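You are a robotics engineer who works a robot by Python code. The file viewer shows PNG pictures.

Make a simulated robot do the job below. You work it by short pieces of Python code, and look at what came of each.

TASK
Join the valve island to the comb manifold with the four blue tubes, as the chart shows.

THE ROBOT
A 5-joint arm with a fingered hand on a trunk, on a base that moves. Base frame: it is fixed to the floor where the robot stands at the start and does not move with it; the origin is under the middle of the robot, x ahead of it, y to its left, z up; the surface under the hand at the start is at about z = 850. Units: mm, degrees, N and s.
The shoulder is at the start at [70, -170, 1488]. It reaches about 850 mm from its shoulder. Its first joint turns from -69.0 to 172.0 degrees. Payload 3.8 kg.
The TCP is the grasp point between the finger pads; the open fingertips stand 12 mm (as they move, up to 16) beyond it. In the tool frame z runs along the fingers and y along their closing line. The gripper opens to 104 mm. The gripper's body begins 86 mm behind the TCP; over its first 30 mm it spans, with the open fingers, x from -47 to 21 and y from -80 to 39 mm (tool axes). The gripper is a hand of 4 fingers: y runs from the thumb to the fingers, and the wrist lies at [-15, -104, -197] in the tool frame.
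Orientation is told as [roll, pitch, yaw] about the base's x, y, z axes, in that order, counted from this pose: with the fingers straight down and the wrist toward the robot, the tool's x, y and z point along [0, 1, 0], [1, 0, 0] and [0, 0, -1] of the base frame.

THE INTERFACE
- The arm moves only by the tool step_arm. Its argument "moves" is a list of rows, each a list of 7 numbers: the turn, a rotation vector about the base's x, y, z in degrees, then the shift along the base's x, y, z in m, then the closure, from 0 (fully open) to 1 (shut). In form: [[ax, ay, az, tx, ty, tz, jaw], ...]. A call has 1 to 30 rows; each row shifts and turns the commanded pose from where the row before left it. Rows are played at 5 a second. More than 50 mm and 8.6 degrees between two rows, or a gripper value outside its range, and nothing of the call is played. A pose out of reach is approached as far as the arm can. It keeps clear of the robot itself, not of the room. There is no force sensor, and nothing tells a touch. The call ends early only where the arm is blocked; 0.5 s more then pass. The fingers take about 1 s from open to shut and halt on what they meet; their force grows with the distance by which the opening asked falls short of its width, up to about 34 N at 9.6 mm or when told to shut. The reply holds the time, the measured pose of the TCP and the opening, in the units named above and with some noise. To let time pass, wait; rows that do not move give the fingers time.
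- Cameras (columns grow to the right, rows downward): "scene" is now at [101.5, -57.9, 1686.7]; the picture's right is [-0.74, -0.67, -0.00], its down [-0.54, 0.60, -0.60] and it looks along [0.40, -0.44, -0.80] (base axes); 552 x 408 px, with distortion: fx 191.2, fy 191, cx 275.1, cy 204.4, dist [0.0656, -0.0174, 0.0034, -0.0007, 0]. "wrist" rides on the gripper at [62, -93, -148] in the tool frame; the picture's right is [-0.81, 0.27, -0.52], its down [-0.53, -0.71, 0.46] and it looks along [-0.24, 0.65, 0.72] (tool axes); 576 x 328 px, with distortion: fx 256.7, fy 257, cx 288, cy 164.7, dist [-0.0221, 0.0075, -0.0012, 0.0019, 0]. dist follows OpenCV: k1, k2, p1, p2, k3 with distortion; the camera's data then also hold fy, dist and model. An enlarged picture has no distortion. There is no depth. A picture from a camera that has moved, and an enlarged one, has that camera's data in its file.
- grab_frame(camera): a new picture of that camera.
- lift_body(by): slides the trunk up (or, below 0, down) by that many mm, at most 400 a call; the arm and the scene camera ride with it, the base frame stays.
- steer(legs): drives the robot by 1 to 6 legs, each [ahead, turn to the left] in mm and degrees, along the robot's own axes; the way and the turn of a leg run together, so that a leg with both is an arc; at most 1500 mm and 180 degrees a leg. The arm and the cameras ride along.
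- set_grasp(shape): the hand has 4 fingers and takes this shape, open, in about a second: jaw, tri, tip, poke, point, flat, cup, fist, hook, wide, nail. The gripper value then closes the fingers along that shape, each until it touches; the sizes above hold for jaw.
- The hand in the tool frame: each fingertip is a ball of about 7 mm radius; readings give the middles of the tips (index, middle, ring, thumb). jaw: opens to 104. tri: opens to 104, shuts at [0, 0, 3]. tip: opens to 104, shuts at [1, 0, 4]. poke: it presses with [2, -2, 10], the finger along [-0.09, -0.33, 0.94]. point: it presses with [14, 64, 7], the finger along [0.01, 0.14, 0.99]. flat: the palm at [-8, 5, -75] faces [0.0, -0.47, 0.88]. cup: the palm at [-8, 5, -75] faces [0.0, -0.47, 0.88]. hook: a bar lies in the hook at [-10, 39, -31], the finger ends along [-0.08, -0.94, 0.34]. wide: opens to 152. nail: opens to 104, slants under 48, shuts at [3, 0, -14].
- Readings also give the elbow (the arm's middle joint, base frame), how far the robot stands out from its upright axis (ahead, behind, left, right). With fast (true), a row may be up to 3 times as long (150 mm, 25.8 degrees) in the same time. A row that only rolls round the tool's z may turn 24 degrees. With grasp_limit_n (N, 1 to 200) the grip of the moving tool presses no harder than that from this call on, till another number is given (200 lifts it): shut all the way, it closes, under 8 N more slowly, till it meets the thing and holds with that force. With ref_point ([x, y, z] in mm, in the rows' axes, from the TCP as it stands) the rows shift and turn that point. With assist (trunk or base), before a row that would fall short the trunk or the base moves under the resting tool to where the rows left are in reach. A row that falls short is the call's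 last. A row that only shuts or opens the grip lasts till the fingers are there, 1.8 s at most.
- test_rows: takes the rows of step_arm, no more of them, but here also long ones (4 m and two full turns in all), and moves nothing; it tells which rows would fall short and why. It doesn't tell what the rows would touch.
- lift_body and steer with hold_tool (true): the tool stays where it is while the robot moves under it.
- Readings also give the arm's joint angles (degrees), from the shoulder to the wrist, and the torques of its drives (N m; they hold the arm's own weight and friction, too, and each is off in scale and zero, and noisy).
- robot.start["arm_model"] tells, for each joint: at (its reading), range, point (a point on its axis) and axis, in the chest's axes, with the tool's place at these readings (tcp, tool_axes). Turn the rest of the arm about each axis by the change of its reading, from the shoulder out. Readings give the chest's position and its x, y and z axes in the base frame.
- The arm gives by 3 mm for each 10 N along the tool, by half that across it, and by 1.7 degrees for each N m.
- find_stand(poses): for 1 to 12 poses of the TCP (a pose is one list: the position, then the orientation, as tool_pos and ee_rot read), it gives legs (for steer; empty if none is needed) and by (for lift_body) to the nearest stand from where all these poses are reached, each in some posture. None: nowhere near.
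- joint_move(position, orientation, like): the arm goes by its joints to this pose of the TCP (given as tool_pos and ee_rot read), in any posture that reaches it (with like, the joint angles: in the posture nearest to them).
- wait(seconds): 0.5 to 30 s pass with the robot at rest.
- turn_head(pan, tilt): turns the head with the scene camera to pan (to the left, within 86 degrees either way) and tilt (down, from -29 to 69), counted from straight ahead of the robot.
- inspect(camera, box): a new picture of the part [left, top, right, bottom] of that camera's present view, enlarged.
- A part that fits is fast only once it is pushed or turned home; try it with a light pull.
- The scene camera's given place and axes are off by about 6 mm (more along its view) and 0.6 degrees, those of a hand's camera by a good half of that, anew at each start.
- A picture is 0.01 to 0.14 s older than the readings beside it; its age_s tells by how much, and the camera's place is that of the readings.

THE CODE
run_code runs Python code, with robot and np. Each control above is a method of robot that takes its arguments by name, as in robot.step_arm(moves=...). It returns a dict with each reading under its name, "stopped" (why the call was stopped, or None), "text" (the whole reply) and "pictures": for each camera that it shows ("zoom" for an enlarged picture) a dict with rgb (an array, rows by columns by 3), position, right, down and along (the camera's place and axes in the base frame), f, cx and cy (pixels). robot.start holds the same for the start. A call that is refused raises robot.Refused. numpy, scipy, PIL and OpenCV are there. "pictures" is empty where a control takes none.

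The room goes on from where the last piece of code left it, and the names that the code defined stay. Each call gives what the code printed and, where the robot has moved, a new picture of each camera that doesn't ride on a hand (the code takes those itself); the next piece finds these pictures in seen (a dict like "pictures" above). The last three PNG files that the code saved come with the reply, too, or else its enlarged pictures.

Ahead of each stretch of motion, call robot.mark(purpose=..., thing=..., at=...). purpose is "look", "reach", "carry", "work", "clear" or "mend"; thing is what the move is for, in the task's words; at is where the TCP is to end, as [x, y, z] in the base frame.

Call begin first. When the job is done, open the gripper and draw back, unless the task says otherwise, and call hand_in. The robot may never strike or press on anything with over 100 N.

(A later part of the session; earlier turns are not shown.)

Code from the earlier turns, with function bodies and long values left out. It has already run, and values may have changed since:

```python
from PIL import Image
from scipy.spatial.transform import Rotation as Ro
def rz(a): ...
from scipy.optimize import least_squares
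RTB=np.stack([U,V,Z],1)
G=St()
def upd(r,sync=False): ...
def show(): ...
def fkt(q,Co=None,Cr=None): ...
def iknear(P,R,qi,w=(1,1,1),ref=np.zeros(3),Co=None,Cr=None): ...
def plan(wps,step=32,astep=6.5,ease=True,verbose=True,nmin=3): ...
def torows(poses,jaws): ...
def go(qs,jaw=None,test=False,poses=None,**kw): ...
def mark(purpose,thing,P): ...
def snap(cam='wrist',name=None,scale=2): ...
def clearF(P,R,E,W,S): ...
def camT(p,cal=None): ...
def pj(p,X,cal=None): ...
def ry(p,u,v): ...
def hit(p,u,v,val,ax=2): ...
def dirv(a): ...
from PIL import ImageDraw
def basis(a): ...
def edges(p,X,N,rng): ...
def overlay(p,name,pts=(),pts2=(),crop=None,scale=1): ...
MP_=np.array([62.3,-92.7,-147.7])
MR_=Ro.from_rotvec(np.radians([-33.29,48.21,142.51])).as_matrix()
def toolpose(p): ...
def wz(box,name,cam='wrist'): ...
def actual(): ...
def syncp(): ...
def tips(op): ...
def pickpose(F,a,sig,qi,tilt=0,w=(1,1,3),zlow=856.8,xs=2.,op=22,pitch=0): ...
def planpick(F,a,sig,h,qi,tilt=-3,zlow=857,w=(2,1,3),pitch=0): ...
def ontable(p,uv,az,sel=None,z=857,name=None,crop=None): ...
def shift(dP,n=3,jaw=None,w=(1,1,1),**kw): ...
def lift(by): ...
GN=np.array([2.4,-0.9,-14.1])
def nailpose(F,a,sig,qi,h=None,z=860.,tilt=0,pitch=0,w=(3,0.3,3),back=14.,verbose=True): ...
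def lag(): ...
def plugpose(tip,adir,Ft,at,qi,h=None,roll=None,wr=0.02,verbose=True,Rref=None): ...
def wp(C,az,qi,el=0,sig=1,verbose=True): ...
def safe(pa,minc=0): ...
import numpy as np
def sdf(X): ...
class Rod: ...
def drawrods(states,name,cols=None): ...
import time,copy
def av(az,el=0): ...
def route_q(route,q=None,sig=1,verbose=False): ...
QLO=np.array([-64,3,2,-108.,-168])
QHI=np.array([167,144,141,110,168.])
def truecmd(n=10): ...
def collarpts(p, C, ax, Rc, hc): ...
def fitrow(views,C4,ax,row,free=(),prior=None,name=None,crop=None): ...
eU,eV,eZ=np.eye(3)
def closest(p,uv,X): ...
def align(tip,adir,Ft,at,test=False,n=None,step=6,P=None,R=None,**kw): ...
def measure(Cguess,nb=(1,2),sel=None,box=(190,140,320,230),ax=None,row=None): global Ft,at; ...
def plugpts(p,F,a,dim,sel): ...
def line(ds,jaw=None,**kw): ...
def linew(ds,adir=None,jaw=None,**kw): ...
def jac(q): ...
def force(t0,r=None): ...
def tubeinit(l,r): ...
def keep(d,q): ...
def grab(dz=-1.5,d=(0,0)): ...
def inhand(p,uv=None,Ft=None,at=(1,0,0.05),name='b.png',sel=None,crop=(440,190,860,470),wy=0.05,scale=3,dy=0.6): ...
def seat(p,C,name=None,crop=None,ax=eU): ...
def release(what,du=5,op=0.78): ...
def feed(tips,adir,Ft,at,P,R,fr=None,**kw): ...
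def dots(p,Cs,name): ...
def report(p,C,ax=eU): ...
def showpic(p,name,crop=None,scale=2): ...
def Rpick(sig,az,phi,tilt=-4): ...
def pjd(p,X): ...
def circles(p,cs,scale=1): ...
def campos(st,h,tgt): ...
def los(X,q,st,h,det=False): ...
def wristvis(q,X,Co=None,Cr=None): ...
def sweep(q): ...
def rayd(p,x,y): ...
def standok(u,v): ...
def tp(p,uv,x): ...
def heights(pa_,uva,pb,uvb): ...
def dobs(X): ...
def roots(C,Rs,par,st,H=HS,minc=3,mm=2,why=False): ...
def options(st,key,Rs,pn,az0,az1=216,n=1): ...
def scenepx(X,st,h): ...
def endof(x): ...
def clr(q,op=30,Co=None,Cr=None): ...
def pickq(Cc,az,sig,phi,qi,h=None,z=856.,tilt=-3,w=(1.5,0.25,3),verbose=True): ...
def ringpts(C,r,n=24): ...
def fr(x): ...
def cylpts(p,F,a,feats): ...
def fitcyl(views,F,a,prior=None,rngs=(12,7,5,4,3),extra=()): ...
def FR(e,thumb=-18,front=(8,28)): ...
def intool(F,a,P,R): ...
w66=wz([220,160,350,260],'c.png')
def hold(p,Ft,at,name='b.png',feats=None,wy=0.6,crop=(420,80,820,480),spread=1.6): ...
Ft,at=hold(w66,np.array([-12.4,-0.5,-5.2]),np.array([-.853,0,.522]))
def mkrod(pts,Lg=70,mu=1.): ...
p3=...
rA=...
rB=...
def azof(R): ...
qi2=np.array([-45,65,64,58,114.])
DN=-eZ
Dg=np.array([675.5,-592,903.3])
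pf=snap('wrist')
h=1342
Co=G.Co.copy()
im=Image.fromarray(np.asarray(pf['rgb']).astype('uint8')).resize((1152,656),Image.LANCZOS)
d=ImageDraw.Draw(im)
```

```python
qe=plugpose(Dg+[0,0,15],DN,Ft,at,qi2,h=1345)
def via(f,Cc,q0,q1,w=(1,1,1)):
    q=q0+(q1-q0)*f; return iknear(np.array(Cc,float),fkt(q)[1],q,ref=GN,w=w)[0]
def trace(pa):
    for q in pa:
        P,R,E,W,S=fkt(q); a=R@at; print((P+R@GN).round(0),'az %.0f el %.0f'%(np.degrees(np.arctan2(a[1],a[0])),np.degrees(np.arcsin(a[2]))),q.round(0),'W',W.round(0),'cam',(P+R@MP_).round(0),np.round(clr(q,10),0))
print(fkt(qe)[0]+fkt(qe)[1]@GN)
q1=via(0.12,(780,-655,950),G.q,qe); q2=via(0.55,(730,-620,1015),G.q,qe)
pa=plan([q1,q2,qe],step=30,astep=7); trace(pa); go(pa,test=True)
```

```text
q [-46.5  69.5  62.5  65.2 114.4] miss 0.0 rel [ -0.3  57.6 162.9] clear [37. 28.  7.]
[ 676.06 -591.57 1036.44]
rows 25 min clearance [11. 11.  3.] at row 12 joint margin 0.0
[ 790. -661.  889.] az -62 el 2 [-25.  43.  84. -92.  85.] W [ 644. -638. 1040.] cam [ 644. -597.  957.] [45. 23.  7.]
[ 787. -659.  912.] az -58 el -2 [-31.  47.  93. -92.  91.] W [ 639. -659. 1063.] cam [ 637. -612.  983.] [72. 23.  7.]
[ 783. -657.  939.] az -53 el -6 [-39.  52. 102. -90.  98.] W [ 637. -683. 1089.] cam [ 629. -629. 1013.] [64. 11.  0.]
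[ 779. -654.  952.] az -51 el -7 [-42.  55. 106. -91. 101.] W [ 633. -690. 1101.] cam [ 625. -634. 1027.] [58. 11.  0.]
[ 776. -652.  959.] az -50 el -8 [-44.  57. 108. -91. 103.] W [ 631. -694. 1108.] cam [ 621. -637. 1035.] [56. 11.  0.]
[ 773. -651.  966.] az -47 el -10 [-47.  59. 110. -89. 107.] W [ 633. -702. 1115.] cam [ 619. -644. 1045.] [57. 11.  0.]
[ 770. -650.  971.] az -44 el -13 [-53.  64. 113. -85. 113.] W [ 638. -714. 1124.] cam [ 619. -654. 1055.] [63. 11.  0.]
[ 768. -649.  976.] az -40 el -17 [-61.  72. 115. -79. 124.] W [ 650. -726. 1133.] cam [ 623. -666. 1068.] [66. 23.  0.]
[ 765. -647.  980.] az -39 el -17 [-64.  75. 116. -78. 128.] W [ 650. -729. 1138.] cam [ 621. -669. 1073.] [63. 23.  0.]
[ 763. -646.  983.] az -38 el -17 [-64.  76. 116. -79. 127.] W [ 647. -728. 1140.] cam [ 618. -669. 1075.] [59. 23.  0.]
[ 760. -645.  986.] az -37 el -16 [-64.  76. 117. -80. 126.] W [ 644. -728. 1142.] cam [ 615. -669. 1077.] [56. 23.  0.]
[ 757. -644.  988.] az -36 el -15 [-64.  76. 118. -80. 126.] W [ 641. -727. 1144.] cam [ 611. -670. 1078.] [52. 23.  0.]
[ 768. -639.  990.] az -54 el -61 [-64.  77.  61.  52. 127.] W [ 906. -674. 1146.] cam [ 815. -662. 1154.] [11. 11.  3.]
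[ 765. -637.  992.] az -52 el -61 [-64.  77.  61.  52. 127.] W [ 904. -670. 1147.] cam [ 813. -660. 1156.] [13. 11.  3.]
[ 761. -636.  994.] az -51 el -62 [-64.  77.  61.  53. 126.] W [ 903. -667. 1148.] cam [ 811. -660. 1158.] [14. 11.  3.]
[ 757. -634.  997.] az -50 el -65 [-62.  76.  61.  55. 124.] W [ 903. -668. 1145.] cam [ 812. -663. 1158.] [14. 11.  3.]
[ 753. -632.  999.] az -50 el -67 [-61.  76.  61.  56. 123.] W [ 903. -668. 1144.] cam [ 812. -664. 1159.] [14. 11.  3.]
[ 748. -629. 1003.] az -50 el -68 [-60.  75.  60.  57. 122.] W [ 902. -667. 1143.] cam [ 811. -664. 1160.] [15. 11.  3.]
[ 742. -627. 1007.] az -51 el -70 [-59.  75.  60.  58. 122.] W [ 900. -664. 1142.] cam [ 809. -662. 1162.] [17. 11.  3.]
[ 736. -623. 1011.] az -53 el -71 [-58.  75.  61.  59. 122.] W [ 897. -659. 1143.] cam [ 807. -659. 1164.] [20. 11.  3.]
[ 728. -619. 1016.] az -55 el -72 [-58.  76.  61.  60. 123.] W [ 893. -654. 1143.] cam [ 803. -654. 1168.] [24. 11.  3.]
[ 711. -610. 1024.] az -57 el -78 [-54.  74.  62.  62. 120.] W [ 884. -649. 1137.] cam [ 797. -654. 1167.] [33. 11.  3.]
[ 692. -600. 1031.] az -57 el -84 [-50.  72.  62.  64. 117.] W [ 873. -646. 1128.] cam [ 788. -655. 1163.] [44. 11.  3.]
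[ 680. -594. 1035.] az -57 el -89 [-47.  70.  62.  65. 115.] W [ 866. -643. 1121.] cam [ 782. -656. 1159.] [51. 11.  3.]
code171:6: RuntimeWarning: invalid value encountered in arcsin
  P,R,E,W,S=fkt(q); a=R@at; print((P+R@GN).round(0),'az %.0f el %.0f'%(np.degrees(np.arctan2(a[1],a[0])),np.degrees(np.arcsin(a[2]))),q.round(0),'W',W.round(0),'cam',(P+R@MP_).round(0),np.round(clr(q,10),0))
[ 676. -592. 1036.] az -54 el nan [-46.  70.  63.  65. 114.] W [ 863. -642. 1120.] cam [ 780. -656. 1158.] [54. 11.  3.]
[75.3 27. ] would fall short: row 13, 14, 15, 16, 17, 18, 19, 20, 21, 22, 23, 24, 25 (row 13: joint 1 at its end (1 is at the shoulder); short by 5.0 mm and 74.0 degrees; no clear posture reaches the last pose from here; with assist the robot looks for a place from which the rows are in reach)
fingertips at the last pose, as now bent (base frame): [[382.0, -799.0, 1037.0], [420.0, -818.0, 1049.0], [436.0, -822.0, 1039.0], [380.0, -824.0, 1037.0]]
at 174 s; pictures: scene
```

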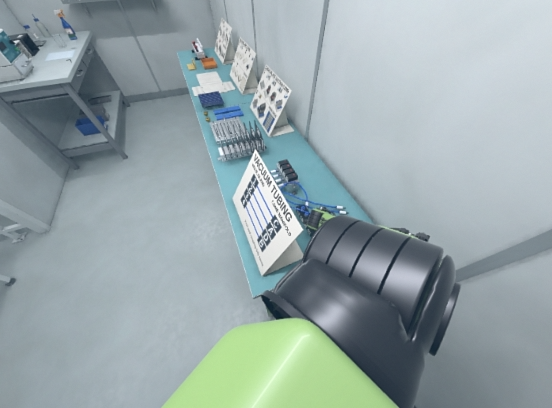

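```python
def clrv(q,Co=None):
    P,R,E,W,S=fkt(q,Co); d=clearF(P,R,E,W,S); d[20:22,4]+=25; X=np.array([P+R@GN,P+R@(Ft+at*13.5)]); return d.min(0),dobs(X).min(0)-8,P,R
def tubeneed(P,R,valve):
    """rough length of tube needed between the valve plug's rear and the held plug's rear"""
    a=R@at; rear=P+R@Ft-a*31; v0=np.array([616,valve,894.5]); A_=v0+[-25,-25,0]; B_=rear-a*12; d=B_-A_; L=np.linalg.norm(d)
    return 40+L+12+18*np.arccos(np.clip(d@a/L,-1,1))**2/2
def optpath(q0,q1,n=9,minc=30,valve=None,Lmax=440,Co=None,zmin=None,pull=None,init=None,wP=0.25,plug=True):
    c0=[clrv(q,Co) for q in (q0,q1)]; ts=np.linspace(0,1,n+2)
    x0=np.array([q0+(q1-q0)*t for t in ts[1:-1]]) if init is None else np.array(init)
    def f(x):
        Q=np.vstack([q0,x.reshape(-1,5),q1]); r=[np.diff(Q,axis=0)*[1.3,1.3,1,.6,.6],np.diff(Q,2,axis=0)*1.5]; Ps=[]; pen=[]
        for k,q in enumerate(Q):
            c,cp,P,R=c0[0] if k==0 else c0[1] if k==n+1 else clrv(q,Co); Ps.append(P+R@GN)
            lim=np.minimum(minc,np.minimum(c0[0][0]+k*18,c0[1][0]+(n+1-k)*18)); limp=np.minimum(minc+15,np.minimum(c0[0][1]+k*22,c0[1][1]+(n+1-k)*22))
            pen.append(np.r_[np.maximum(lim-c,0)*3,np.maximum(limp-cp,0)*3,0 if valve is None else max(tubeneed(P,R,valve)-Lmax,0)*2,0 if pull is None else pull(ts[k],Ps[-1],R)])
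        Ps=np.array(Ps); r+=[np.diff(Ps,axis=0)*wP,np.diff(Ps,2,axis=0)*wP*2,np.array(pen)]
        return np.concatenate([a.ravel() for a in r])
    lo,hi=np.tile(QLO+2,n),np.tile(QHI-2,n); s=least_squares(f,np.clip(x0.ravel(),lo+.1,hi-.1),bounds=(lo,hi),max_nfev=25)
    return np.vstack([q0,s.x.reshape(-1,5),q1])
from scipy.interpolate import CubicSpline
def resample(Q,step=32,astep=7.,Co=None):
    cs=CubicSpline(np.arange(len(Q)),Q,bc_type='natural'); t=np.linspace(0,len(Q)-1,120); qq=np.clip(cs(t),QLO,QHI); PR=[fkt(q,Co)[:2] for q in qq]
    ds=[max(np.linalg.norm(b[0]-a[0])/step,np.degrees(Ro.from_matrix(b[1]@a[1].T).magnitude())/astep,np.abs(q1-q0).max()/(astep*1.3),1e-6) for a,b,q0,q1 in zip(PR,PR[1:],qq,qq[1:])]
    s=np.r_[0,np.cumsum(ds)]; n=int(np.ceil(s[-1]+2.5)); k=np.arange(n)+0.5; wv=np.minimum(1,np.minimum(k/2.0,(n-k)/3.0)); tt=np.cumsum(wv)/wv.sum()*s[-1]
    return list(np.clip(cs(np.interp(tt,s,t)),QLO,QHI))
def trace(pa,valve=-277,every=2):
    for q in list(pa[::every])+[pa[-1]]:
        P,R,E,W,S=fkt(q); a=R@at; print((P+R@GN).round(0),'az %.0f el %.0f'%(np.degrees(np.arctan2(a[1],a[0])),np.degrees(np.arcsin(np.clip(a[2],-1,1)))),q.round(0),'W',W.round(0),np.round(clr(q,10),0),round(tubeneed(P,R,valve)))
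qc=iknear(G.P,G.R,G.q)[0]; t0=time.time()
Q=optpath(qc,qe,valve=-277,Lmax=462); pa=resample(Q); print(time.time()-t0,len(pa)); trace(pa); go(pa,test=True)
```

```text
3.5149121284484863 22
[ 793. -656.  885.] az -62 el 2 [-23.  43.  82. -91.  83.] W [ 648. -632. 1037.] [40. 23.  7.] 433
[ 797. -620.  904.] az -51 el -2 [-28.  48.  88. -83.  82.] W [ 657. -635. 1061.] [62. 19.  6.] 405
[ 794. -585.  912.] az -38 el -9 [-33.  53.  90. -69.  83.] W [ 673. -642. 1075.] [67. 20.  6.] 377
[ 784. -558.  914.] az -27 el -16 [-37.  57.  89. -53.  86.] W [ 697. -647. 1084.] [65. 20.  6.] 354
[ 770. -539.  916.] az -17 el -25 [-41.  62.  87. -35.  89.] W [ 725. -649. 1090.] [59. 20.  6.] 338
[ 753. -530.  921.] az -8 el -34 [-44.  65.  83. -17.  93.] W [ 754. -647. 1097.] [54. 20.  6.] 331
[ 736. -531.  931.] az -2 el -44 [-46.  67.  79.   1.  97.] W [ 783. -645. 1102.] [51. 28.  6.] 335
[ 719. -539.  949.] az 3 el -56 [-47.  69.  74.  19. 102.] W [ 811. -642. 1109.] [51. 27.  7.] 349
[ 702. -554.  976.] az 7 el -68 [-48.  70.  69.  36. 106.] W [ 835. -641. 1114.] [67. 27.  7.] 374
[ 686. -574. 1009.] az 10 el -81 [-47.  70.  65.  53. 111.] W [ 853. -642. 1118.] [64. 11.  3.] 408
[ 677. -590. 1033.] az 13 el -89 [-47.  70.  63.  64. 114.] W [ 862. -642. 1119.] [55. 11.  3.] 433
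[ 676. -592. 1036.] az -54 el -90 [-46.  70.  63.  65. 114.] W [ 863. -642. 1120.] [54. 11.  3.] 437
[ 6.9 23.4] would fall short: row 19 (row 19: the arm can't take that pose from this posture; short by 26.0 mm and 7.0 degrees; another posture of the arm reaches the last pose; with assist the robot looks for a place from which the rows are in reach)
fingertips at the last pose, as now bent (base frame): [[383.0, -799.0, 1037.0], [420.0, -818.0, 1049.0], [436.0, -822.0, 1039.0], [381.0, -824.0, 1037.0]]
at 174 s; pictures: scene
```

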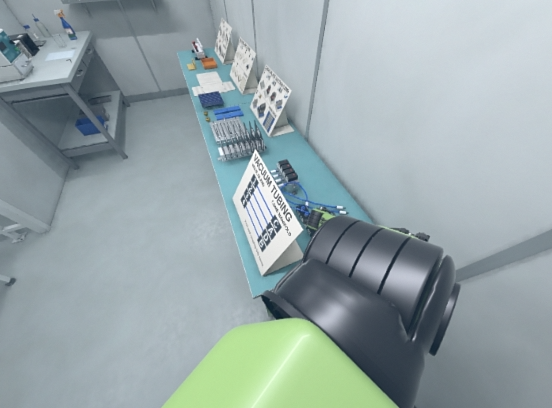

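```python
Q=optpath(qc,qe,valve=-277,Lmax=462,pull=lambda t,P,R:max(0,883+100*min(1,t/0.45)-P[2])*0.6)
for stp,ast in ((32,7),(30,6.5),(28,6)):
    pa=resample(Q,stp,ast); print(len(pa)); go(pa,test=True)
trace(pa)
```

```text
23
[ 6.7 28.2] would fall short: row 19 (row 19: the arm can't take that pose from this posture; short by 25.0 mm and 7.0 degrees; another posture of the arm reaches the last pose; with assist the robot looks for a place from which the rows are in reach)
fingertips at the last pose, as now bent (base frame): [[382.0, -799.0, 1037.0], [420.0, -818.0, 1049.0], [436.0, -822.0, 1039.0], [380.0, -824.0, 1037.0]]
24
[ 6.4 26.9] would fall short: row 19, 22 (row 19: the arm can't take that pose from this posture; short by 23.0 mm and 6.0 degrees; another posture of the arm reaches the last pose; with assist the robot looks for a place from which the rows are in reach)
fingertips at the last pose, as now bent (base frame): [[382.0, -799.0, 1037.0], [420.0, -817.0, 1049.0], [436.0, -822.0, 1039.0], [380.0, -824.0, 1037.0]]
26
[ 5.9 24.7] would fall short: row 24 (row 24: the arm can't take that pose from this posture; short by 12.0 mm and 2.0 degrees; no clear posture reaches the last pose from here; with assist the robot looks for a place from which the rows are in reach)
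fingertips at the last pose, as now bent (base frame): [[382.0, -800.0, 1037.0], [420.0, -818.0, 1049.0], [436.0, -823.0, 1039.0], [380.0, -824.0, 1037.0]]
[ 792. -656.  884.] az -62 el 2 [-23.  43.  82. -91.  83.] W [ 647. -631. 1036.] [40. 23.  7.] 433
[ 792. -617.  900.] az -54 el -4 [-26.  47.  86. -84.  84.] W [ 652. -629. 1058.] [54. 19.  6.] 399
[ 787. -575.  918.] az -44 el -10 [-29.  51.  90. -74.  86.] W [ 661. -626. 1079.] [60. 20.  6.] 365
[ 780. -536.  935.] az -34 el -16 [-32.  57.  91. -63.  88.] W [ 675. -622. 1096.] [67. 20.  6.] 335
[ 768. -503.  950.] az -23 el -21 [-35.  62.  90. -50.  91.] W [ 693. -615. 1112.] [73. 20.  7.] 312
[ 754. -477.  963.] az -13 el -27 [-38.  67.  88. -35.  94.] W [ 715. -606. 1126.] [75. 20.  7.] 296
[ 738. -464.  972.] az -4 el -34 [-40.  71.  85. -20.  97.] W [ 739. -598. 1135.] [76. 20.  7.] 290
[ 724. -465.  977.] az 3 el -42 [-42.  73.  81.  -5. 100.] W [ 763. -594. 1140.] [76. 28.  7.] 295
[ 711. -478.  983.] az 7 el -50 [-44.  74.  77.  10. 103.] W [ 787. -595. 1141.] [76. 28.  7.] 311
[ 699. -500.  992.] az 11 el -60 [-45.  74.  72.  25. 106.] W [ 811. -601. 1139.] [82. 28.  7.] 336
[ 689. -529. 1005.] az 14 el -71 [-46.  73.  68.  41. 109.] W [ 833. -612. 1134.] [84. 11.  3.] 369
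[ 681. -564. 1022.] az 16 el -82 [-46.  71.  65.  55. 112.] W [ 852. -628. 1127.] [65. 11.  3.] 407
[ 676. -588. 1035.] az 17 el -89 [-46.  70.  63.  64. 114.] W [ 862. -641. 1120.] [55. 11.  3.] 433
[ 676. -592. 1036.] az -54 el -90 [-46.  70.  63.  65. 114.] W [ 863. -642. 1120.] [54. 11.  3.] 437
at 174 s; pictures: scene
```

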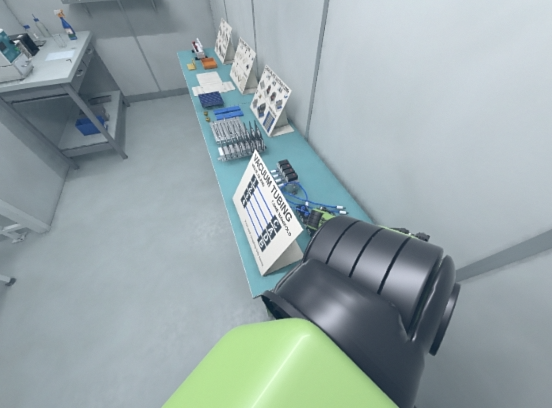

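```python
import re as _re, json
def tipsat(rows):
    t=robot.test_rows(moves=rows)['text']; return np.array(json.loads(t[t.index('[['):t.rindex(']]')+2]))@RTB,t
def cmdoff(P=None,R=None):
    tp_=np.array(G.r['fingertips']); ds=[]
    for k in range(4):
        e=np.full(3,(k-1.5)/4); X,t=tipsat([[0,0,0,*map(float,e/1000),G.jaw]]); ds.append(X-RTB.T@e-(G.P+tp_@G.R.T))
    return np.mean(ds,0)
d=cmdoff(); print(d.round(2),d.mean(0).round(2))
print([ (l['time'],(RTB.T@np.array(l['chest position'])).round(1).tolist(),l['robot x, y, heading']) for l in G.log[-6:]])
print(G.P,G.Pm,actual()[0],fkt(G.q)[0])
```

```text
[[-2.63  0.19 -0.52]
 [-3.51 -0.3  -0.06]
 [-2.78 -0.69  0.17]
 [-2.23  0.58  0.23]] [-2.79 -0.05 -0.04]
[(165.9, [350.2, -1038.2, 1487.5], [-93.5, -1089.3, 92.9]), (167.2, [351.1, -1036.5, 1433.1], [-93.5, -1089.4, 92.9]), (170.2, [351.3, -1035.9, 1433.0], [-93.5, -1089.4, 92.9]), (172.1, [348.9, -1038.0, 1433.9], [-93.5, -1089.4, 92.9]), (173.2, [348.8, -1038.0, 1433.7], [-93.5, -1089.4, 92.9]), (174.2, [349.9, -1036.2, 1433.2], [-93.5, -1089.4, 92.9])]
[ 797.24 -669.67  871.56] [ 793.81 -669.28  871.6 ] [ 793.65 -669.48  872.21] [ 793.97 -669.76  871.14]
at 174 s; pictures: scene
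```

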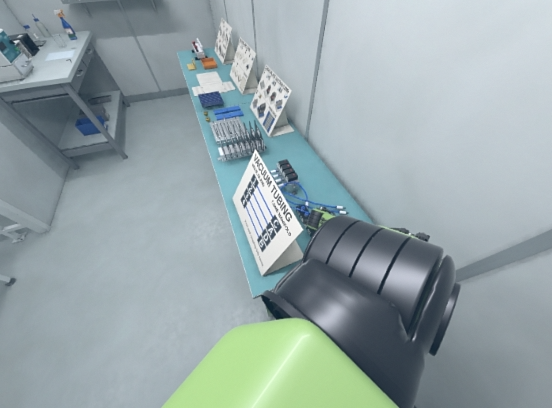

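```python
def sync():
    d=cmdoff().mean(0); G.P=G.P+d; return d.round(2)
print(sync(), RTB.T@np.array([*G.r['robot x, y, heading'][:2],0]))
G.Co=np.array([350.4,-1036.6,1433.2])
Dg=np.array([674.5,-591.6,904.])
qe=plugpose(Dg+[0,0,15],DN,Ft,at,qi2,h=1345.2); qc=iknear(G.P,G.R,G.q)[0]; print(np.degrees(Ro.from_matrix(fkt(qc)[1]@G.R.T).as_rotvec()))
Q=optpath(qc,qe,valve=-277,Lmax=462,pull=lambda t,P,R:max(0,883+70*min(1,t/0.5)-P[2])*0.5+max(0,P[1]+540)*0.3)
for stp,ast in ((32,7),(30,6.5),(28,6)):
    pa=resample(Q,stp,ast); print(len(pa)); go(pa,test=True)
trace(pa)
```

```text
[-2.79 -0.05 -0.04] [  348.65 -1036.33     0.  ]
q [-46.5  69.7  62.8  65.  114.5] miss 0.0 rel [ -0.3  57.6 162.7] clear [37.6 28.   7. ]
[-0.    0.16 -0.05]
23
[ 6.7 20.3] every row is in reach
fingertips at the last pose, as now bent (base frame): [[384.0, -800.0, 1037.0], [422.0, -818.0, 1050.0], [438.0, -823.0, 1039.0], [382.0, -825.0, 1038.0]]
24
[ 6.4 19.4] would fall short: row 19 (row 19: the arm can't take that pose from this posture; short by 19.0 mm and 6.0 degrees; another posture of the arm reaches the last pose; with assist the robot looks for a place from which the rows are in reach)
fingertips at the last pose, as now bent (base frame): [[384.0, -800.0, 1038.0], [422.0, -818.0, 1050.0], [437.0, -823.0, 1040.0], [382.0, -825.0, 1038.0]]
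26
[ 5.8 18. ] every row is in reach
fingertips at the last pose, as now bent (base frame): [[384.0, -800.0, 1037.0], [422.0, -818.0, 1049.0], [438.0, -823.0, 1039.0], [382.0, -825.0, 1038.0]]
[ 789. -657.  884.] az -62 el 2 [-23.  42.  83. -91.  83.] W [ 645. -633. 1036.] [41. 23.  7.] 433
[ 792. -631.  900.] az -53 el -2 [-28.  47.  88. -85.  83.] W [ 651. -640. 1057.] [58. 19.  6.] 411
[ 789. -604.  912.] az -42 el -7 [-33.  51.  92. -75.  84.] W [ 661. -648. 1074.] [61. 20.  6.] 389
[ 782. -580.  920.] az -32 el -12 [-38.  56.  94. -63.  86.] W [ 676. -655. 1087.] [63. 20.  6.] 370
[ 770. -561.  925.] az -22 el -17 [-42.  61.  94. -50.  88.] W [ 696. -657. 1097.] [62. 20.  6.] 354
[ 756. -547.  929.] az -12 el -23 [-47.  67.  92. -35.  91.] W [ 719. -654. 1107.] [59. 20.  6.] 343
[ 741. -540.  932.] az -5 el -31 [-50.  71.  89. -20.  94.] W [ 742. -648. 1114.] [56. 28.  6.] 338
[ 727. -539.  938.] az -1 el -39 [-51.  73.  85.  -5.  98.] W [ 766. -641. 1119.] [50. 27.  7.] 339
[ 714. -542.  949.] az 2 el -49 [-52.  74.  80.  10. 101.] W [ 790. -635. 1123.] [48. 27.  7.] 347
[ 702. -550.  966.] az 4 el -59 [-51.  74.  75.  25. 105.] W [ 813. -633. 1125.] [57. 27.  7.] 362
[ 691. -563.  988.] az 5 el -70 [-50.  73.  70.  40. 108.] W [ 835. -634. 1125.] [77. 27.  7.] 385
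[ 681. -578. 1015.] az 6 el -82 [-48.  71.  66.  55. 112.] W [ 852. -638. 1123.] [65. 11.  3.] 413
[ 676. -590. 1034.] az 7 el -89 [-47.  70.  63.  64. 114.] W [ 861. -641. 1120.] [56. 11.  3.] 434
[ 675. -591. 1037.] az -64 el -90 [-46.  70.  63.  65. 114.] W [ 863. -641. 1120.] [54. 11.  3.] 437
at 174 s; pictures: scene
```

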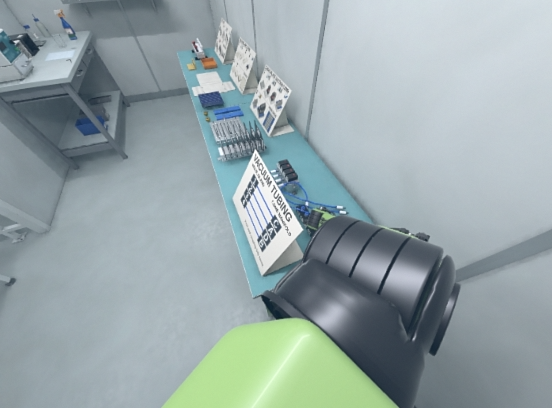

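```python
def normal(q):
    P,R=fkt(q)[:2]; J=np.array([np.r_[(fkt(q+e)[0]-P)/5,np.degrees(Ro.from_matrix(fkt(q+e)[1]@R.T).as_rotvec())] for e in np.eye(5)*0.01]).T
    n=np.linalg.svd(J)[0][:,5]; return n*np.sign(n[3:][np.abs(n[3:]).argmax()])
def band(pa,k):
    n=normal(pa[k]); poses=[fkt(q)[:2] for q in pa[:k+1]]; out=''
    for e in np.arange(-2,2.01,0.25):
        P,R=poses[k]; ps=poses[:k]+[(P+n[:3]*5*e,Ro.from_rotvec(np.radians(n[3:]*e)).as_matrix()@R)]
        t=robot.test_rows(moves=torows(ps,np.ones(len(ps))))['text']; out+='o' if t.startswith('every') else '.'
    return n.round(2),out
pa=resample(Q,32,7)
for k in (0,6,12,17,19,22): print(k,band(pa,k))
```

```text
0 (array([ 0.28, -0.1 ,  0.43, -0.05,  0.82, -0.24]), '.....ooooooo.....')
6 (array([-0.13, -0.21, -0.34,  0.73, -0.51,  0.21]), '...oooooooooo....')
12 (array([ 0.08, -0.55,  0.65,  0.51,  0.01, -0.04]), '.....oooo........')
17 (array([ 0.12,  0.48, -0.67, -0.28,  0.31,  0.36]), '........ooooo....')
19 (array([ 0.18,  0.44, -0.64, -0.21,  0.37,  0.43]), '........ooooo....')
22 (array([ 0.21,  0.42, -0.63, -0.17,  0.37,  0.47]), '........ooooooo..')
at 174 s; pictures: scene
```

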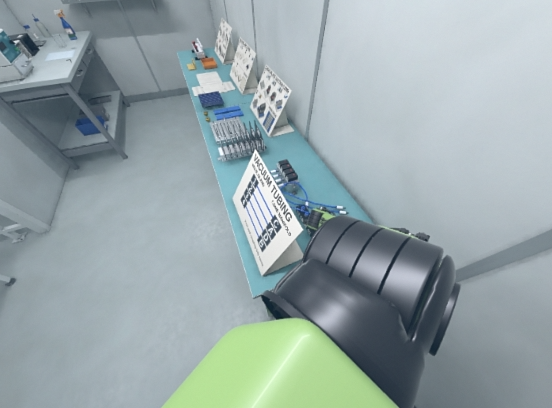

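```python
def centre(pa,k,stp=0.2):
    n=normal(pa[k]); poses=[fkt(q)[:2] for q in pa[:k+1]]; ok=[]
    for e in np.arange(-1.6,1.61,stp):
        P,R=poses[k]; ps=poses[:k]+[(P+n[:3]*5*e,Ro.from_rotvec(np.radians(n[3:]*e)).as_matrix()@R)]
        t=robot.test_rows(moves=torows(ps,np.ones(len(ps))))['text']
        if t.startswith('every') or ('row %d'%(k+1) not in t.split('(')[0] and ', %d '%(k+1) not in t.split('(')[0]): ok.append(e)
    return n,(min(ok)+max(ok))/2,max(ok)-min(ok)
def calib(pa,ks):
    A=[];b=[]
    for k in ks:
        n,c,w=centre(pa,k); P=fkt(pa[k])[0]; A.append(np.r_[n[:3]/5,n[:3]@np.cross(eZ,P-G.Co)*np.pi/180/5+n[5],-n[3:]]); b.append(c); print(k,round(c,2),round(w,2),end=' | ')
    A=np.array(A); b=np.array(b); sg=np.array([2,2,2,.3,.2,.2,.2]); x=np.linalg.solve(A.T@A/.08**2+np.diag(1/sg**2),A.T@b/.08**2); print('\n',x.round(2),(b-A@x).round(2)); return x
xc=calib(pa,(0,3,6,9,12,14,17,19,22))
```

```text
0 -0.0 1.6 | 3 -0.0 1.6 | 6 -0.1 2.2 | 9 -0.2 1.6 | 12 -0.4 0.8 | 14 -0.3 1.0 | 17 0.5 1.0 | 19 0.4 1.2 | 22 0.7 1.8 | 
 [ 2.07  1.15 -1.02  0.12  0.03 -0.13 -0.16] [ 0.01 -0.03 -0.03 -0.01 -0.05  0.13  0.01 -0.1   0.19]
at 174 s; pictures: scene
```

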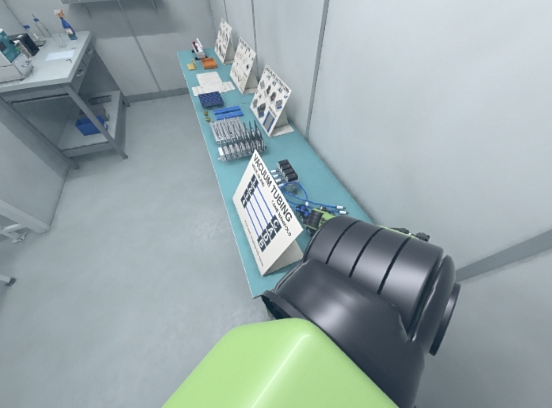

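```python
G.fix=(G.Co[:2]+xc[:2],rz(xc[3])@G.Cr); G.hfix=G.Co[2]+xc[2]; G.R=Ro.from_rotvec(np.radians(xc[4:])).as_matrix()@G.R
_upd0=upd
def upd(r,sync=False):
    _upd0(r,sync); G.hread=G.Co[2]
    if G.fix is not None:
        if abs(G.Co[2]-1-G.hfix)>2.5: print('trunk now',G.Co[2],'was',G.hfix); G.hfix=G.Co[2]-1
        G.Co=np.r_[G.fix[0],G.hfix]; G.Cr=G.fix[1]
def lift(by):
    r=robot.lift_body(by=float(by)); G.hfix+=by; R_=G.R; G.P=G.P+[0,0,by]; upd(r); print('resync',sync()); show(); return r
G.Co=np.r_[G.fix[0],G.hfix]; G.Cr=G.fix[1]
qe=plugpose(Dg+[0,0,15],DN,Ft,at,qe,h=G.hfix-88); qc=iknear(G.P,G.R,G.q)[0]
Q=optpath(qc,qe,valve=-277,Lmax=462,pull=lambda t,P,R:max(0,883+75*min(1,t/0.5)-P[2])*0.5+max(0,P[1]+535)*0.3,init=Q[1:-1])
pa=resample(Q,30,6.8); trace(pa,every=4); safe(pa,30)
mark('carry','blue tube from valve 3 to coupling D',fkt(qe)[0]-[0,0,88])
r=go(pa,grasp_limit_n=12)
if r and not r['stopped']:
    w67=wz([220,160,350,260],'c.png'); Ft,at=hold(w67,Ft,at); snap('wrist','a.png')
```

```text
q [-46.8  70.   63.1  65.3 114.2] miss 0.0 rel [ -0.3  57.6 161.9] clear [37.6 28.   7. ]
[ 790. -657.  884.] az -62 el 2 [-24.  42.  83. -92.  83.] W [ 645. -632. 1036.] [41. 23.  7.] 432
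[ 785. -594.  915.] az -39 el -8 [-34.  53.  93. -72.  85.] W [ 664. -649. 1079.] [60. 20.  6.] 380
[ 760. -548.  929.] az -15 el -20 [-45.  65.  94. -42.  90.] W [ 706. -652. 1105.] [60. 20.  6.] 342
[ 726. -534.  940.] az 0 el -37 [-51.  74.  86.  -7.  97.] W [ 761. -636. 1121.] [50. 27.  7.] 335
[ 699. -548.  970.] az 6 el -61 [-51.  74.  74.  28. 105.] W [ 817. -628. 1127.] [61. 27.  7.] 363
[ 678. -584. 1026.] az 8 el -86 [-48.  71.  65.  60. 113.] W [ 858. -636. 1122.] [59. 11.  3.] 424
[ 675. -591. 1037.] az -163 el -90 [-47.  70.  63.  65. 114.] W [ 863. -639. 1120.] [54. 11.  3.] 437
t 179.3 stopped None | TCP [ 663.8 -592.5 1027.2] cmd [ 664.7 -593.6 1027.4] rot err [ 0.29 -0.13 -0.19] | open 8.6 
 q [-46.6  70.1  62.9  65.3 114.2] tq [-0.24 13.44 -0.64  0.46 -0.03] stand [  350.2 -1036.1   116.1] h 1432.2 
 tips [[3.6, 11.4, -13.7], [-7.5, -2.0, -58.5], [-24.8, -4.7, -64.5], [2.3, -13.0, -15.1]]
fit 0.1 mid of tips -0.2 face [-12.52  -0.09  -4.84] axis [-0.891, 0.029, 0.454] phi 27.0 | grip 17.5 behind face; side -0.6 depth beyond usual 1.5
at 179 s; pictures: scene, c.png, b.png, a.png
```

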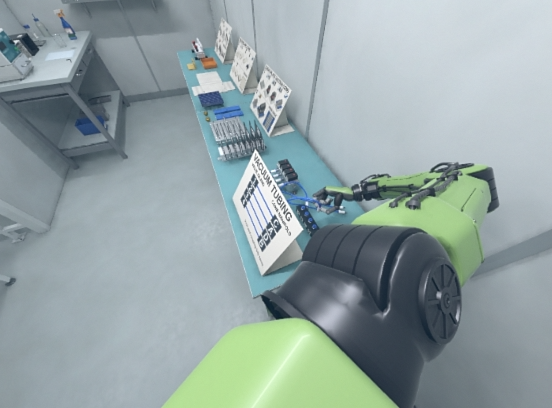

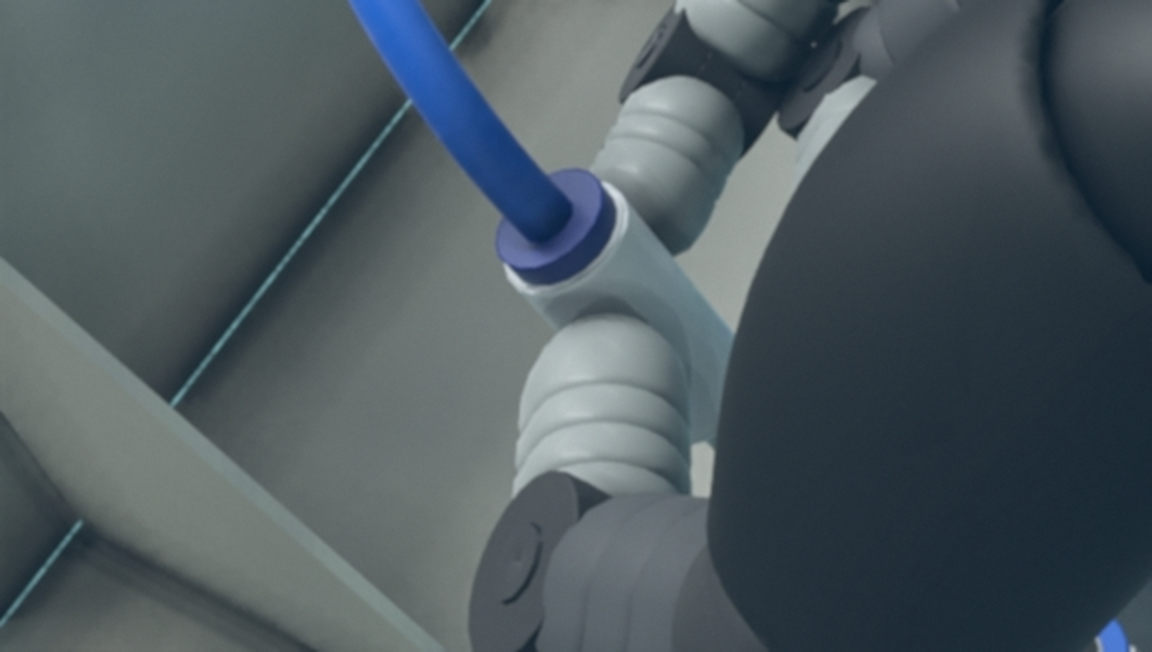

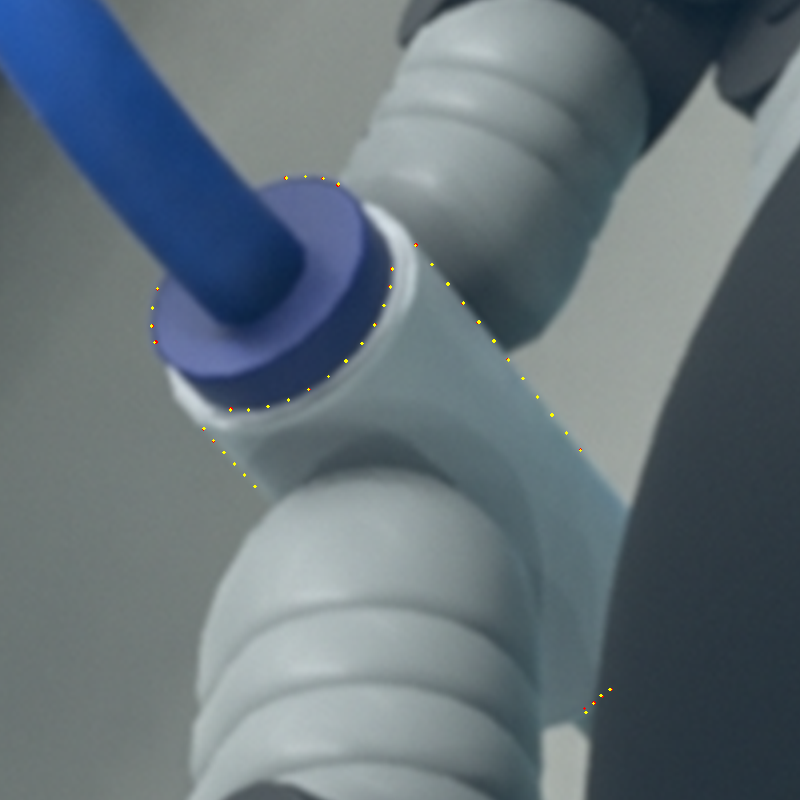

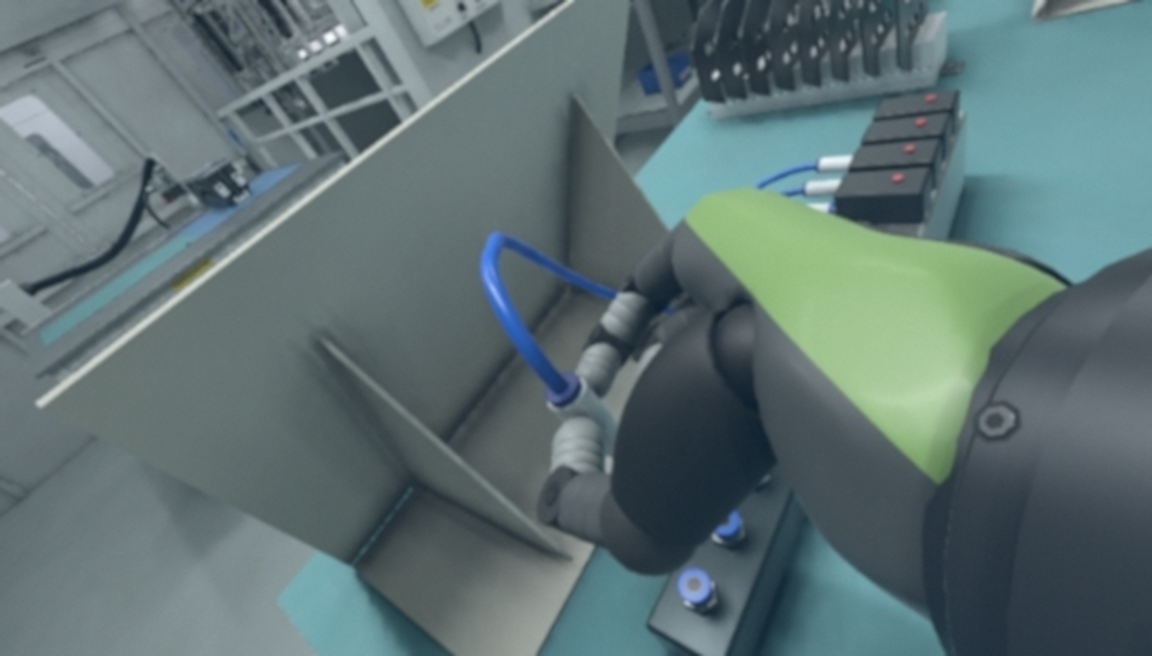

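```python
def frontrange(p,Ft,at,x0=695,x1=709):
    P,R=p['state']['P'],p['state']['R']; t=np.arange(-30,70,1.); uv=pj(p,cylpts(p,P+R@Ft,R@at,[('c',7,0,-30,69,100)])[0]); k=(uv[:,0]>x0)&(uv[:,0]<x1); return t[k].min(),t[k].max()
fr_=frontrange(w67,Ft,at); print(fr_)
Ft,at=hold(w67,Ft,at,feats=FR((6,3),-21,fr_),spread=0.7)
w67d=wz([305,245,401,310],'c.png'); s67=wz([295,180,355,235],'a.png','scene')
TOP=[('c',8,0,100,260,14),('c',8,0,-70,70,10)]
def fitport(views,C,prior=None,pitch=36.1):
    """views: (picture, offset along the row in pitches, feats)"""
    x=np.array(C,float)
    def pts(x,p,k,ft): return cylpts(p,x+eV*k*pitch,eZ,ft)
    for rng in (10,6,4,3):
        E=[edges(p,*pts(x,p,k,ft),rng*p.get('rs',1)) for p,k,ft in views]
        def f(x):
            r=[((pj(p,pts(x,p,k,ft)[0])-e[0])*e[1]).sum(1)/1.5 for (p,k,ft),e in zip(views,E)]
            if prior: r.append(prior(x))
            return np.concatenate(r)
        s=least_squares(f,x,loss='cauchy'); x=s.x
    return x,[(pj(p,pts(x,p,k,ft)[0]),e[0]) for (p,k,ft),e in zip(views,E)],np.median(np.abs(s.fun))*1.5
print(pj(w67d,Dg),pj(s67,Dg))
```

```text
(np.float64(18.0), np.float64(30.0))
fit 0.13 mid of tips -0.2 face [-12.58  -0.53  -5.36] axis [-0.895, 0.021, 0.445] phi 26.4 | grip 17.3 behind face; side -0.9 depth beyond usual 1.2
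[488.09 444.56] [404.88 683.41]
at 179 s; pictures: b.png, c.png, a.png
```

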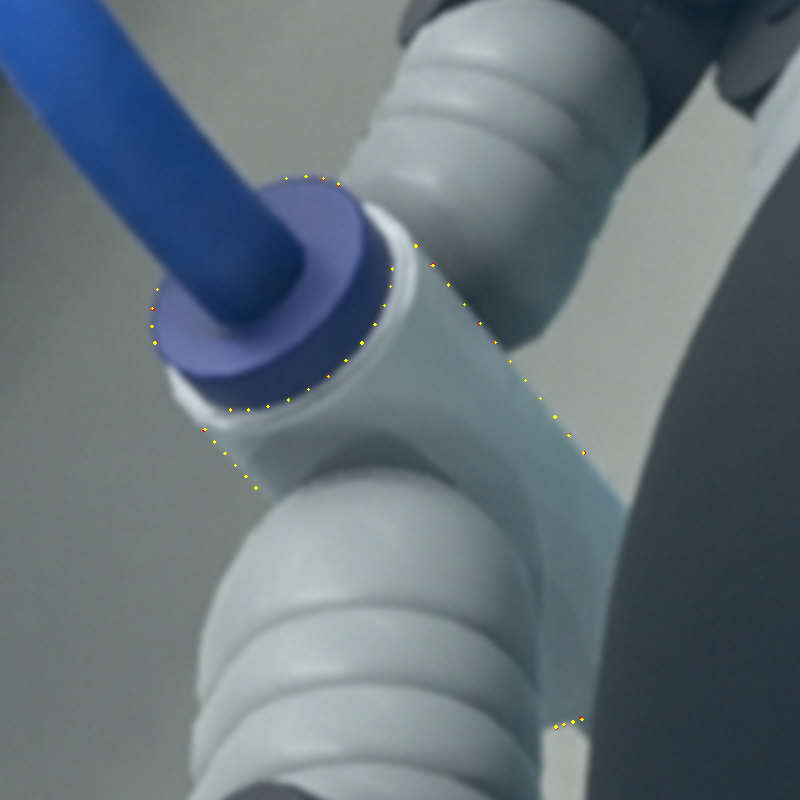

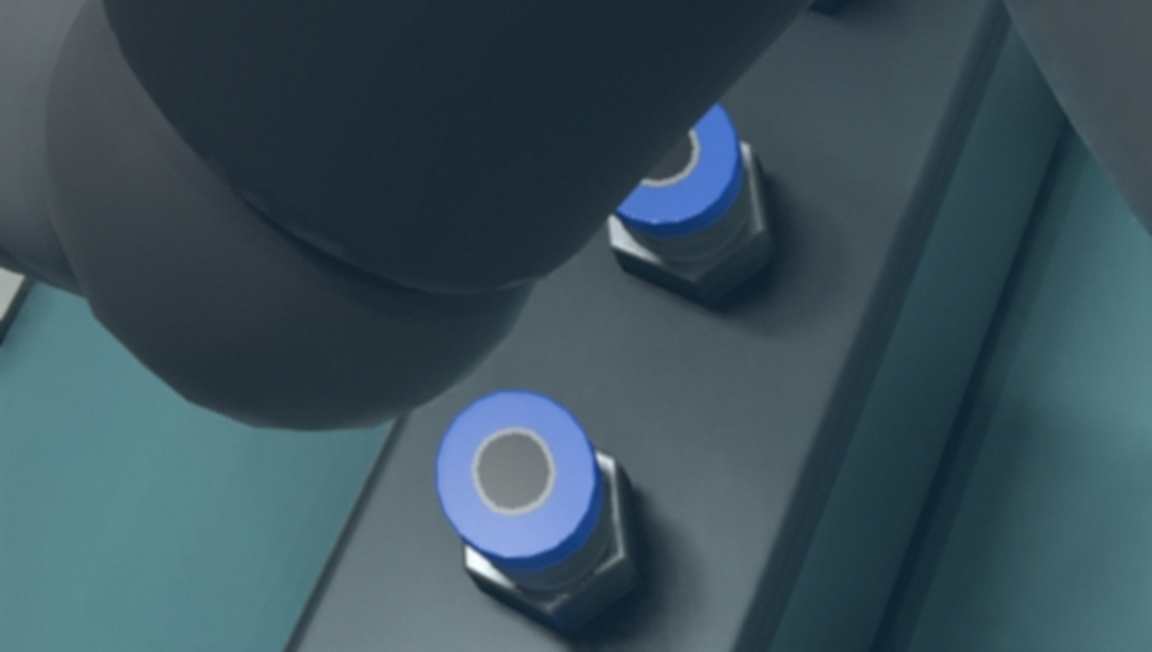

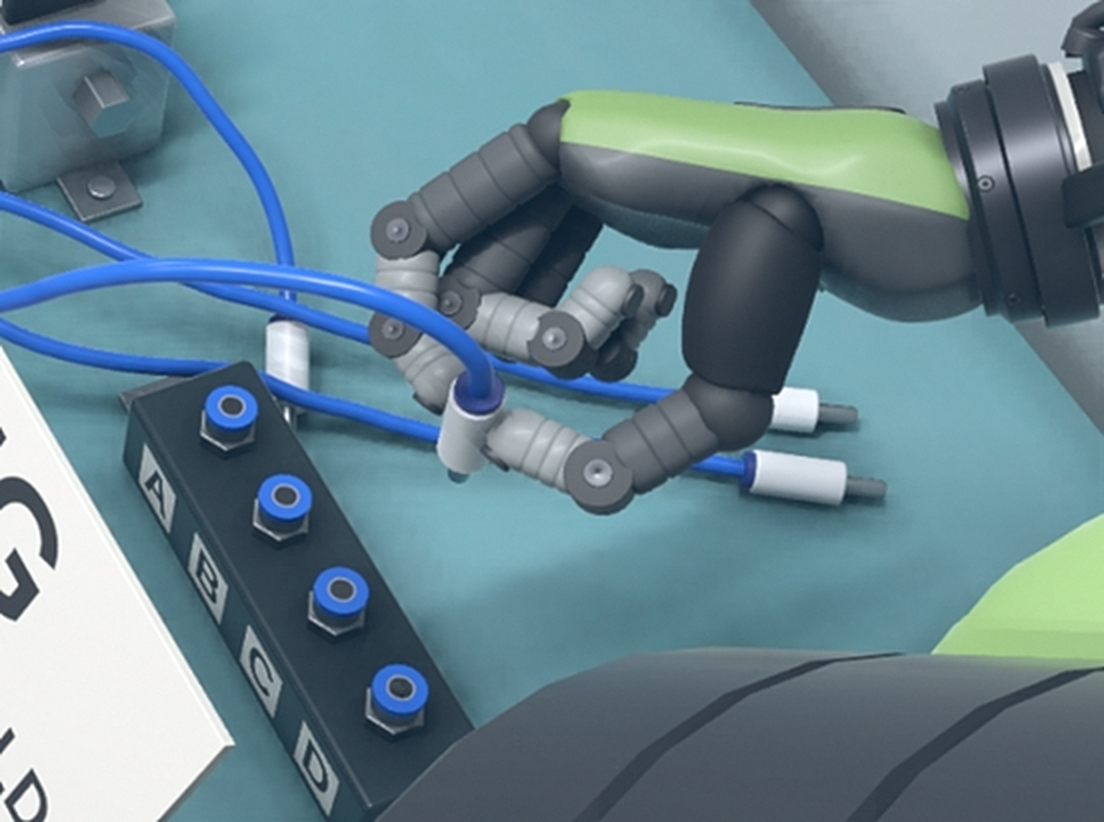

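```python
TOP=[('c',8,0,100,260,14),('c',4.3,0,0,340,18),('c',8,-3,-40,40,6)]
D0=closest(w67d,(513,471),Dg)
C,ov,md=fitport([(w67d,0,TOP),(w67d,1,[('c',4.3,0,-30,70,6),('c',8,-3,-40,40,6)])],D0,prior=lambda x:[(x[2]-904)/2]); overlay(w67d,'c.png',np.vstack([o[0] for o in ov]),np.vstack([o[1] for o in ov]),crop=(380,60,860,640),scale=1)
P,R=w67d['state']['P'],w67d['state']['R']; tip=P+R@(Ft+at*13.5); print('D',C.round(2),md,'tip',tip.round(2),'tip-D',(tip-C).round(2),'axis',(R@at).round(3).tolist())
s67['rs']=0.6
Cs,ov,md=fitport([(s67,k,[('c',8,0,100,260,10),('c',4.3,0,0,330,12)]) for k in range(4)],hit(s67,400,687,904),prior=lambda x:[(x[2]-904)/.3]); print('scene D',Cs.round(2),md)
X=cylpts(s67,P+R@Ft,R@at,[('s',7,-26,-1,1,6),('s',7,-26,-1,-1,6),('s',3,9,13,1,3),('s',3,9,13,-1,3),('c',7,0,-60,60,6),('c',2.5,13.5,-60,60,5),('c',6,-28,-60,60,6)])[0]
overlay(s67,'a.png',np.vstack([o[0] for o in ov]),pj(s67,X),crop=(180,330,620,760),scale=2)
for n,uv,x in [('idx DIP cap',(393,331),11),('idx PIP cap',(396,229),12),('idx MCP',(548,125),8),('mid PIP cap',(451,302),-2),('mid DIP cap',(556,339),-1),('ring DIP cap',(614,353),-18),('thumb IP cap',(597,474),11),('thumb MCP',(735,410),0),('thumb CMC',(778,225),5)]:
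    o,d=ry(s67,*uv); o,d=R.T@(o-P),R.T@d; print(n,(o+d*(x-o[0])/d[0]).round(0))
```

```text
D [ 676.18 -591.82  900.14] 0.38353839143902546 tip [ 676.74 -588.21 1004.94] tip-D [  0.55   3.61 104.79] axis [0.097, 0.061, -0.993]
scene D [ 672.31 -592.42  903.99] 0.10372705286190725
idx DIP cap [ 11.  30. -14.]
idx PIP cap [ 12.  47. -35.]
idx MCP [  8.  37. -79.]
mid PIP cap [ -2.  28. -30.]
mid DIP cap [ -1.   0. -40.]
ring DIP cap [-18.  -8. -47.]
thumb IP cap [ 11. -34. -20.]
thumb MCP [  0. -45. -54.]
thumb CMC [  5. -23. -95.]
at 179 s; pictures: c.png, a.png
```

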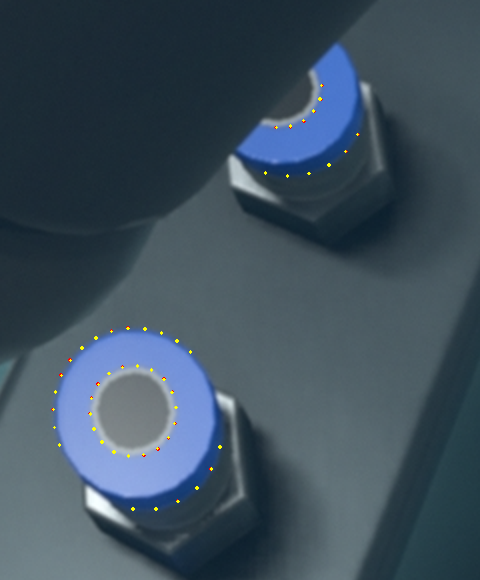

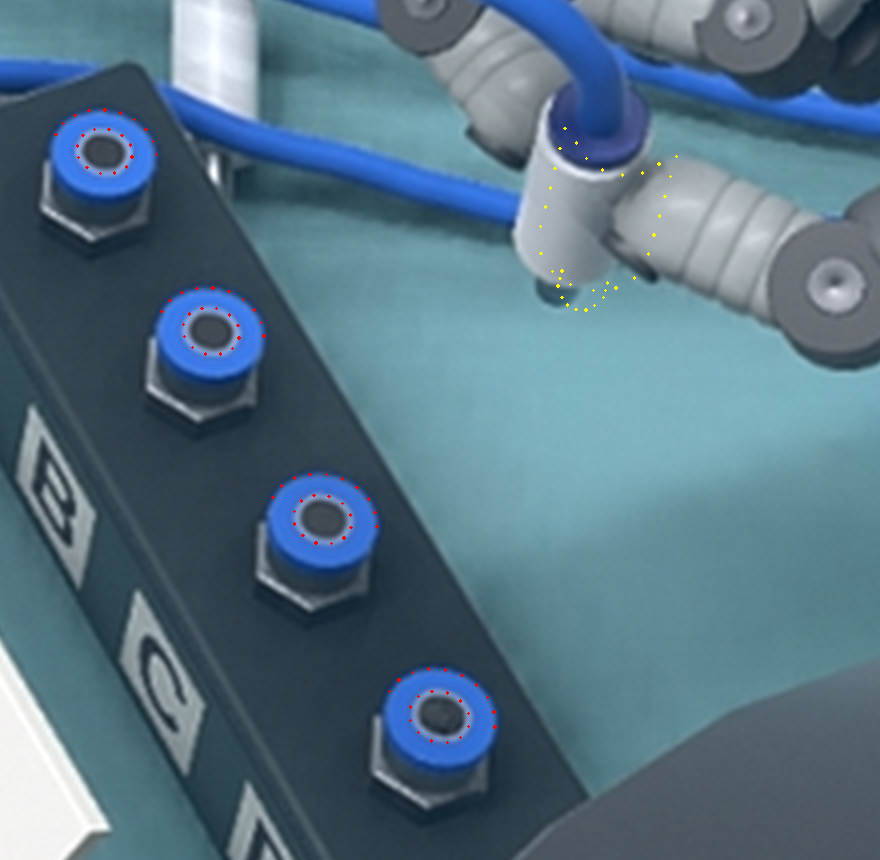

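```python
G.Dtool=(R.T@(closest(w67d,pj(w67d,C),C+[1,-.6,2.5])-P)); Dw67=P+R@G.Dtool; off67=P-G.P; print(Dw67,off67)
lift(-86); lag()
w68=wz([220,160,350,260],'c.png'); Ft,at=hold(w68,Ft,at,feats=FR((6,3),-21,frontrange(w68,Ft,at)),spread=0.8,name=None)
s68=wz([298,190,344,224],'a.png','scene'); snap('wrist','b.png')
```

```text
[ 677.2  -592.41  902.64] [-0.14  1.48 -1.34]
resync [-0.11  0.68  0.82]
t 180.8 stopped None | TCP [ 663.9 -592.7  942.7] cmd [ 664.6 -592.9  942.2] rot err [ 0.29 -0.13 -0.19] | open 8.6 
 q [-46.5  70.1  62.8  65.4 114.2] tq [-0.78 13.25 -1.11  0.42 -0.06] stand [  348.2 -1037.4   116.1] h 1346.2 
 tips [[3.6, 11.4, -13.7], [-7.5, -2.0, -58.5], [-24.8, -4.7, -64.5], [2.3, -13.0, -15.1]]
actual-cmd [-1.88  1.32  1.38] tip heights [954.1 953.5]
fit 0.12 mid of tips -0.2 face [-12.99   0.18  -4.54] axis [-0.896, 0.029, 0.442] phi 26.3 | grip 18.1 behind face; side -0.3 depth beyond usual 1.8
at 181 s; pictures: scene, c.png, a.png, b.png
```

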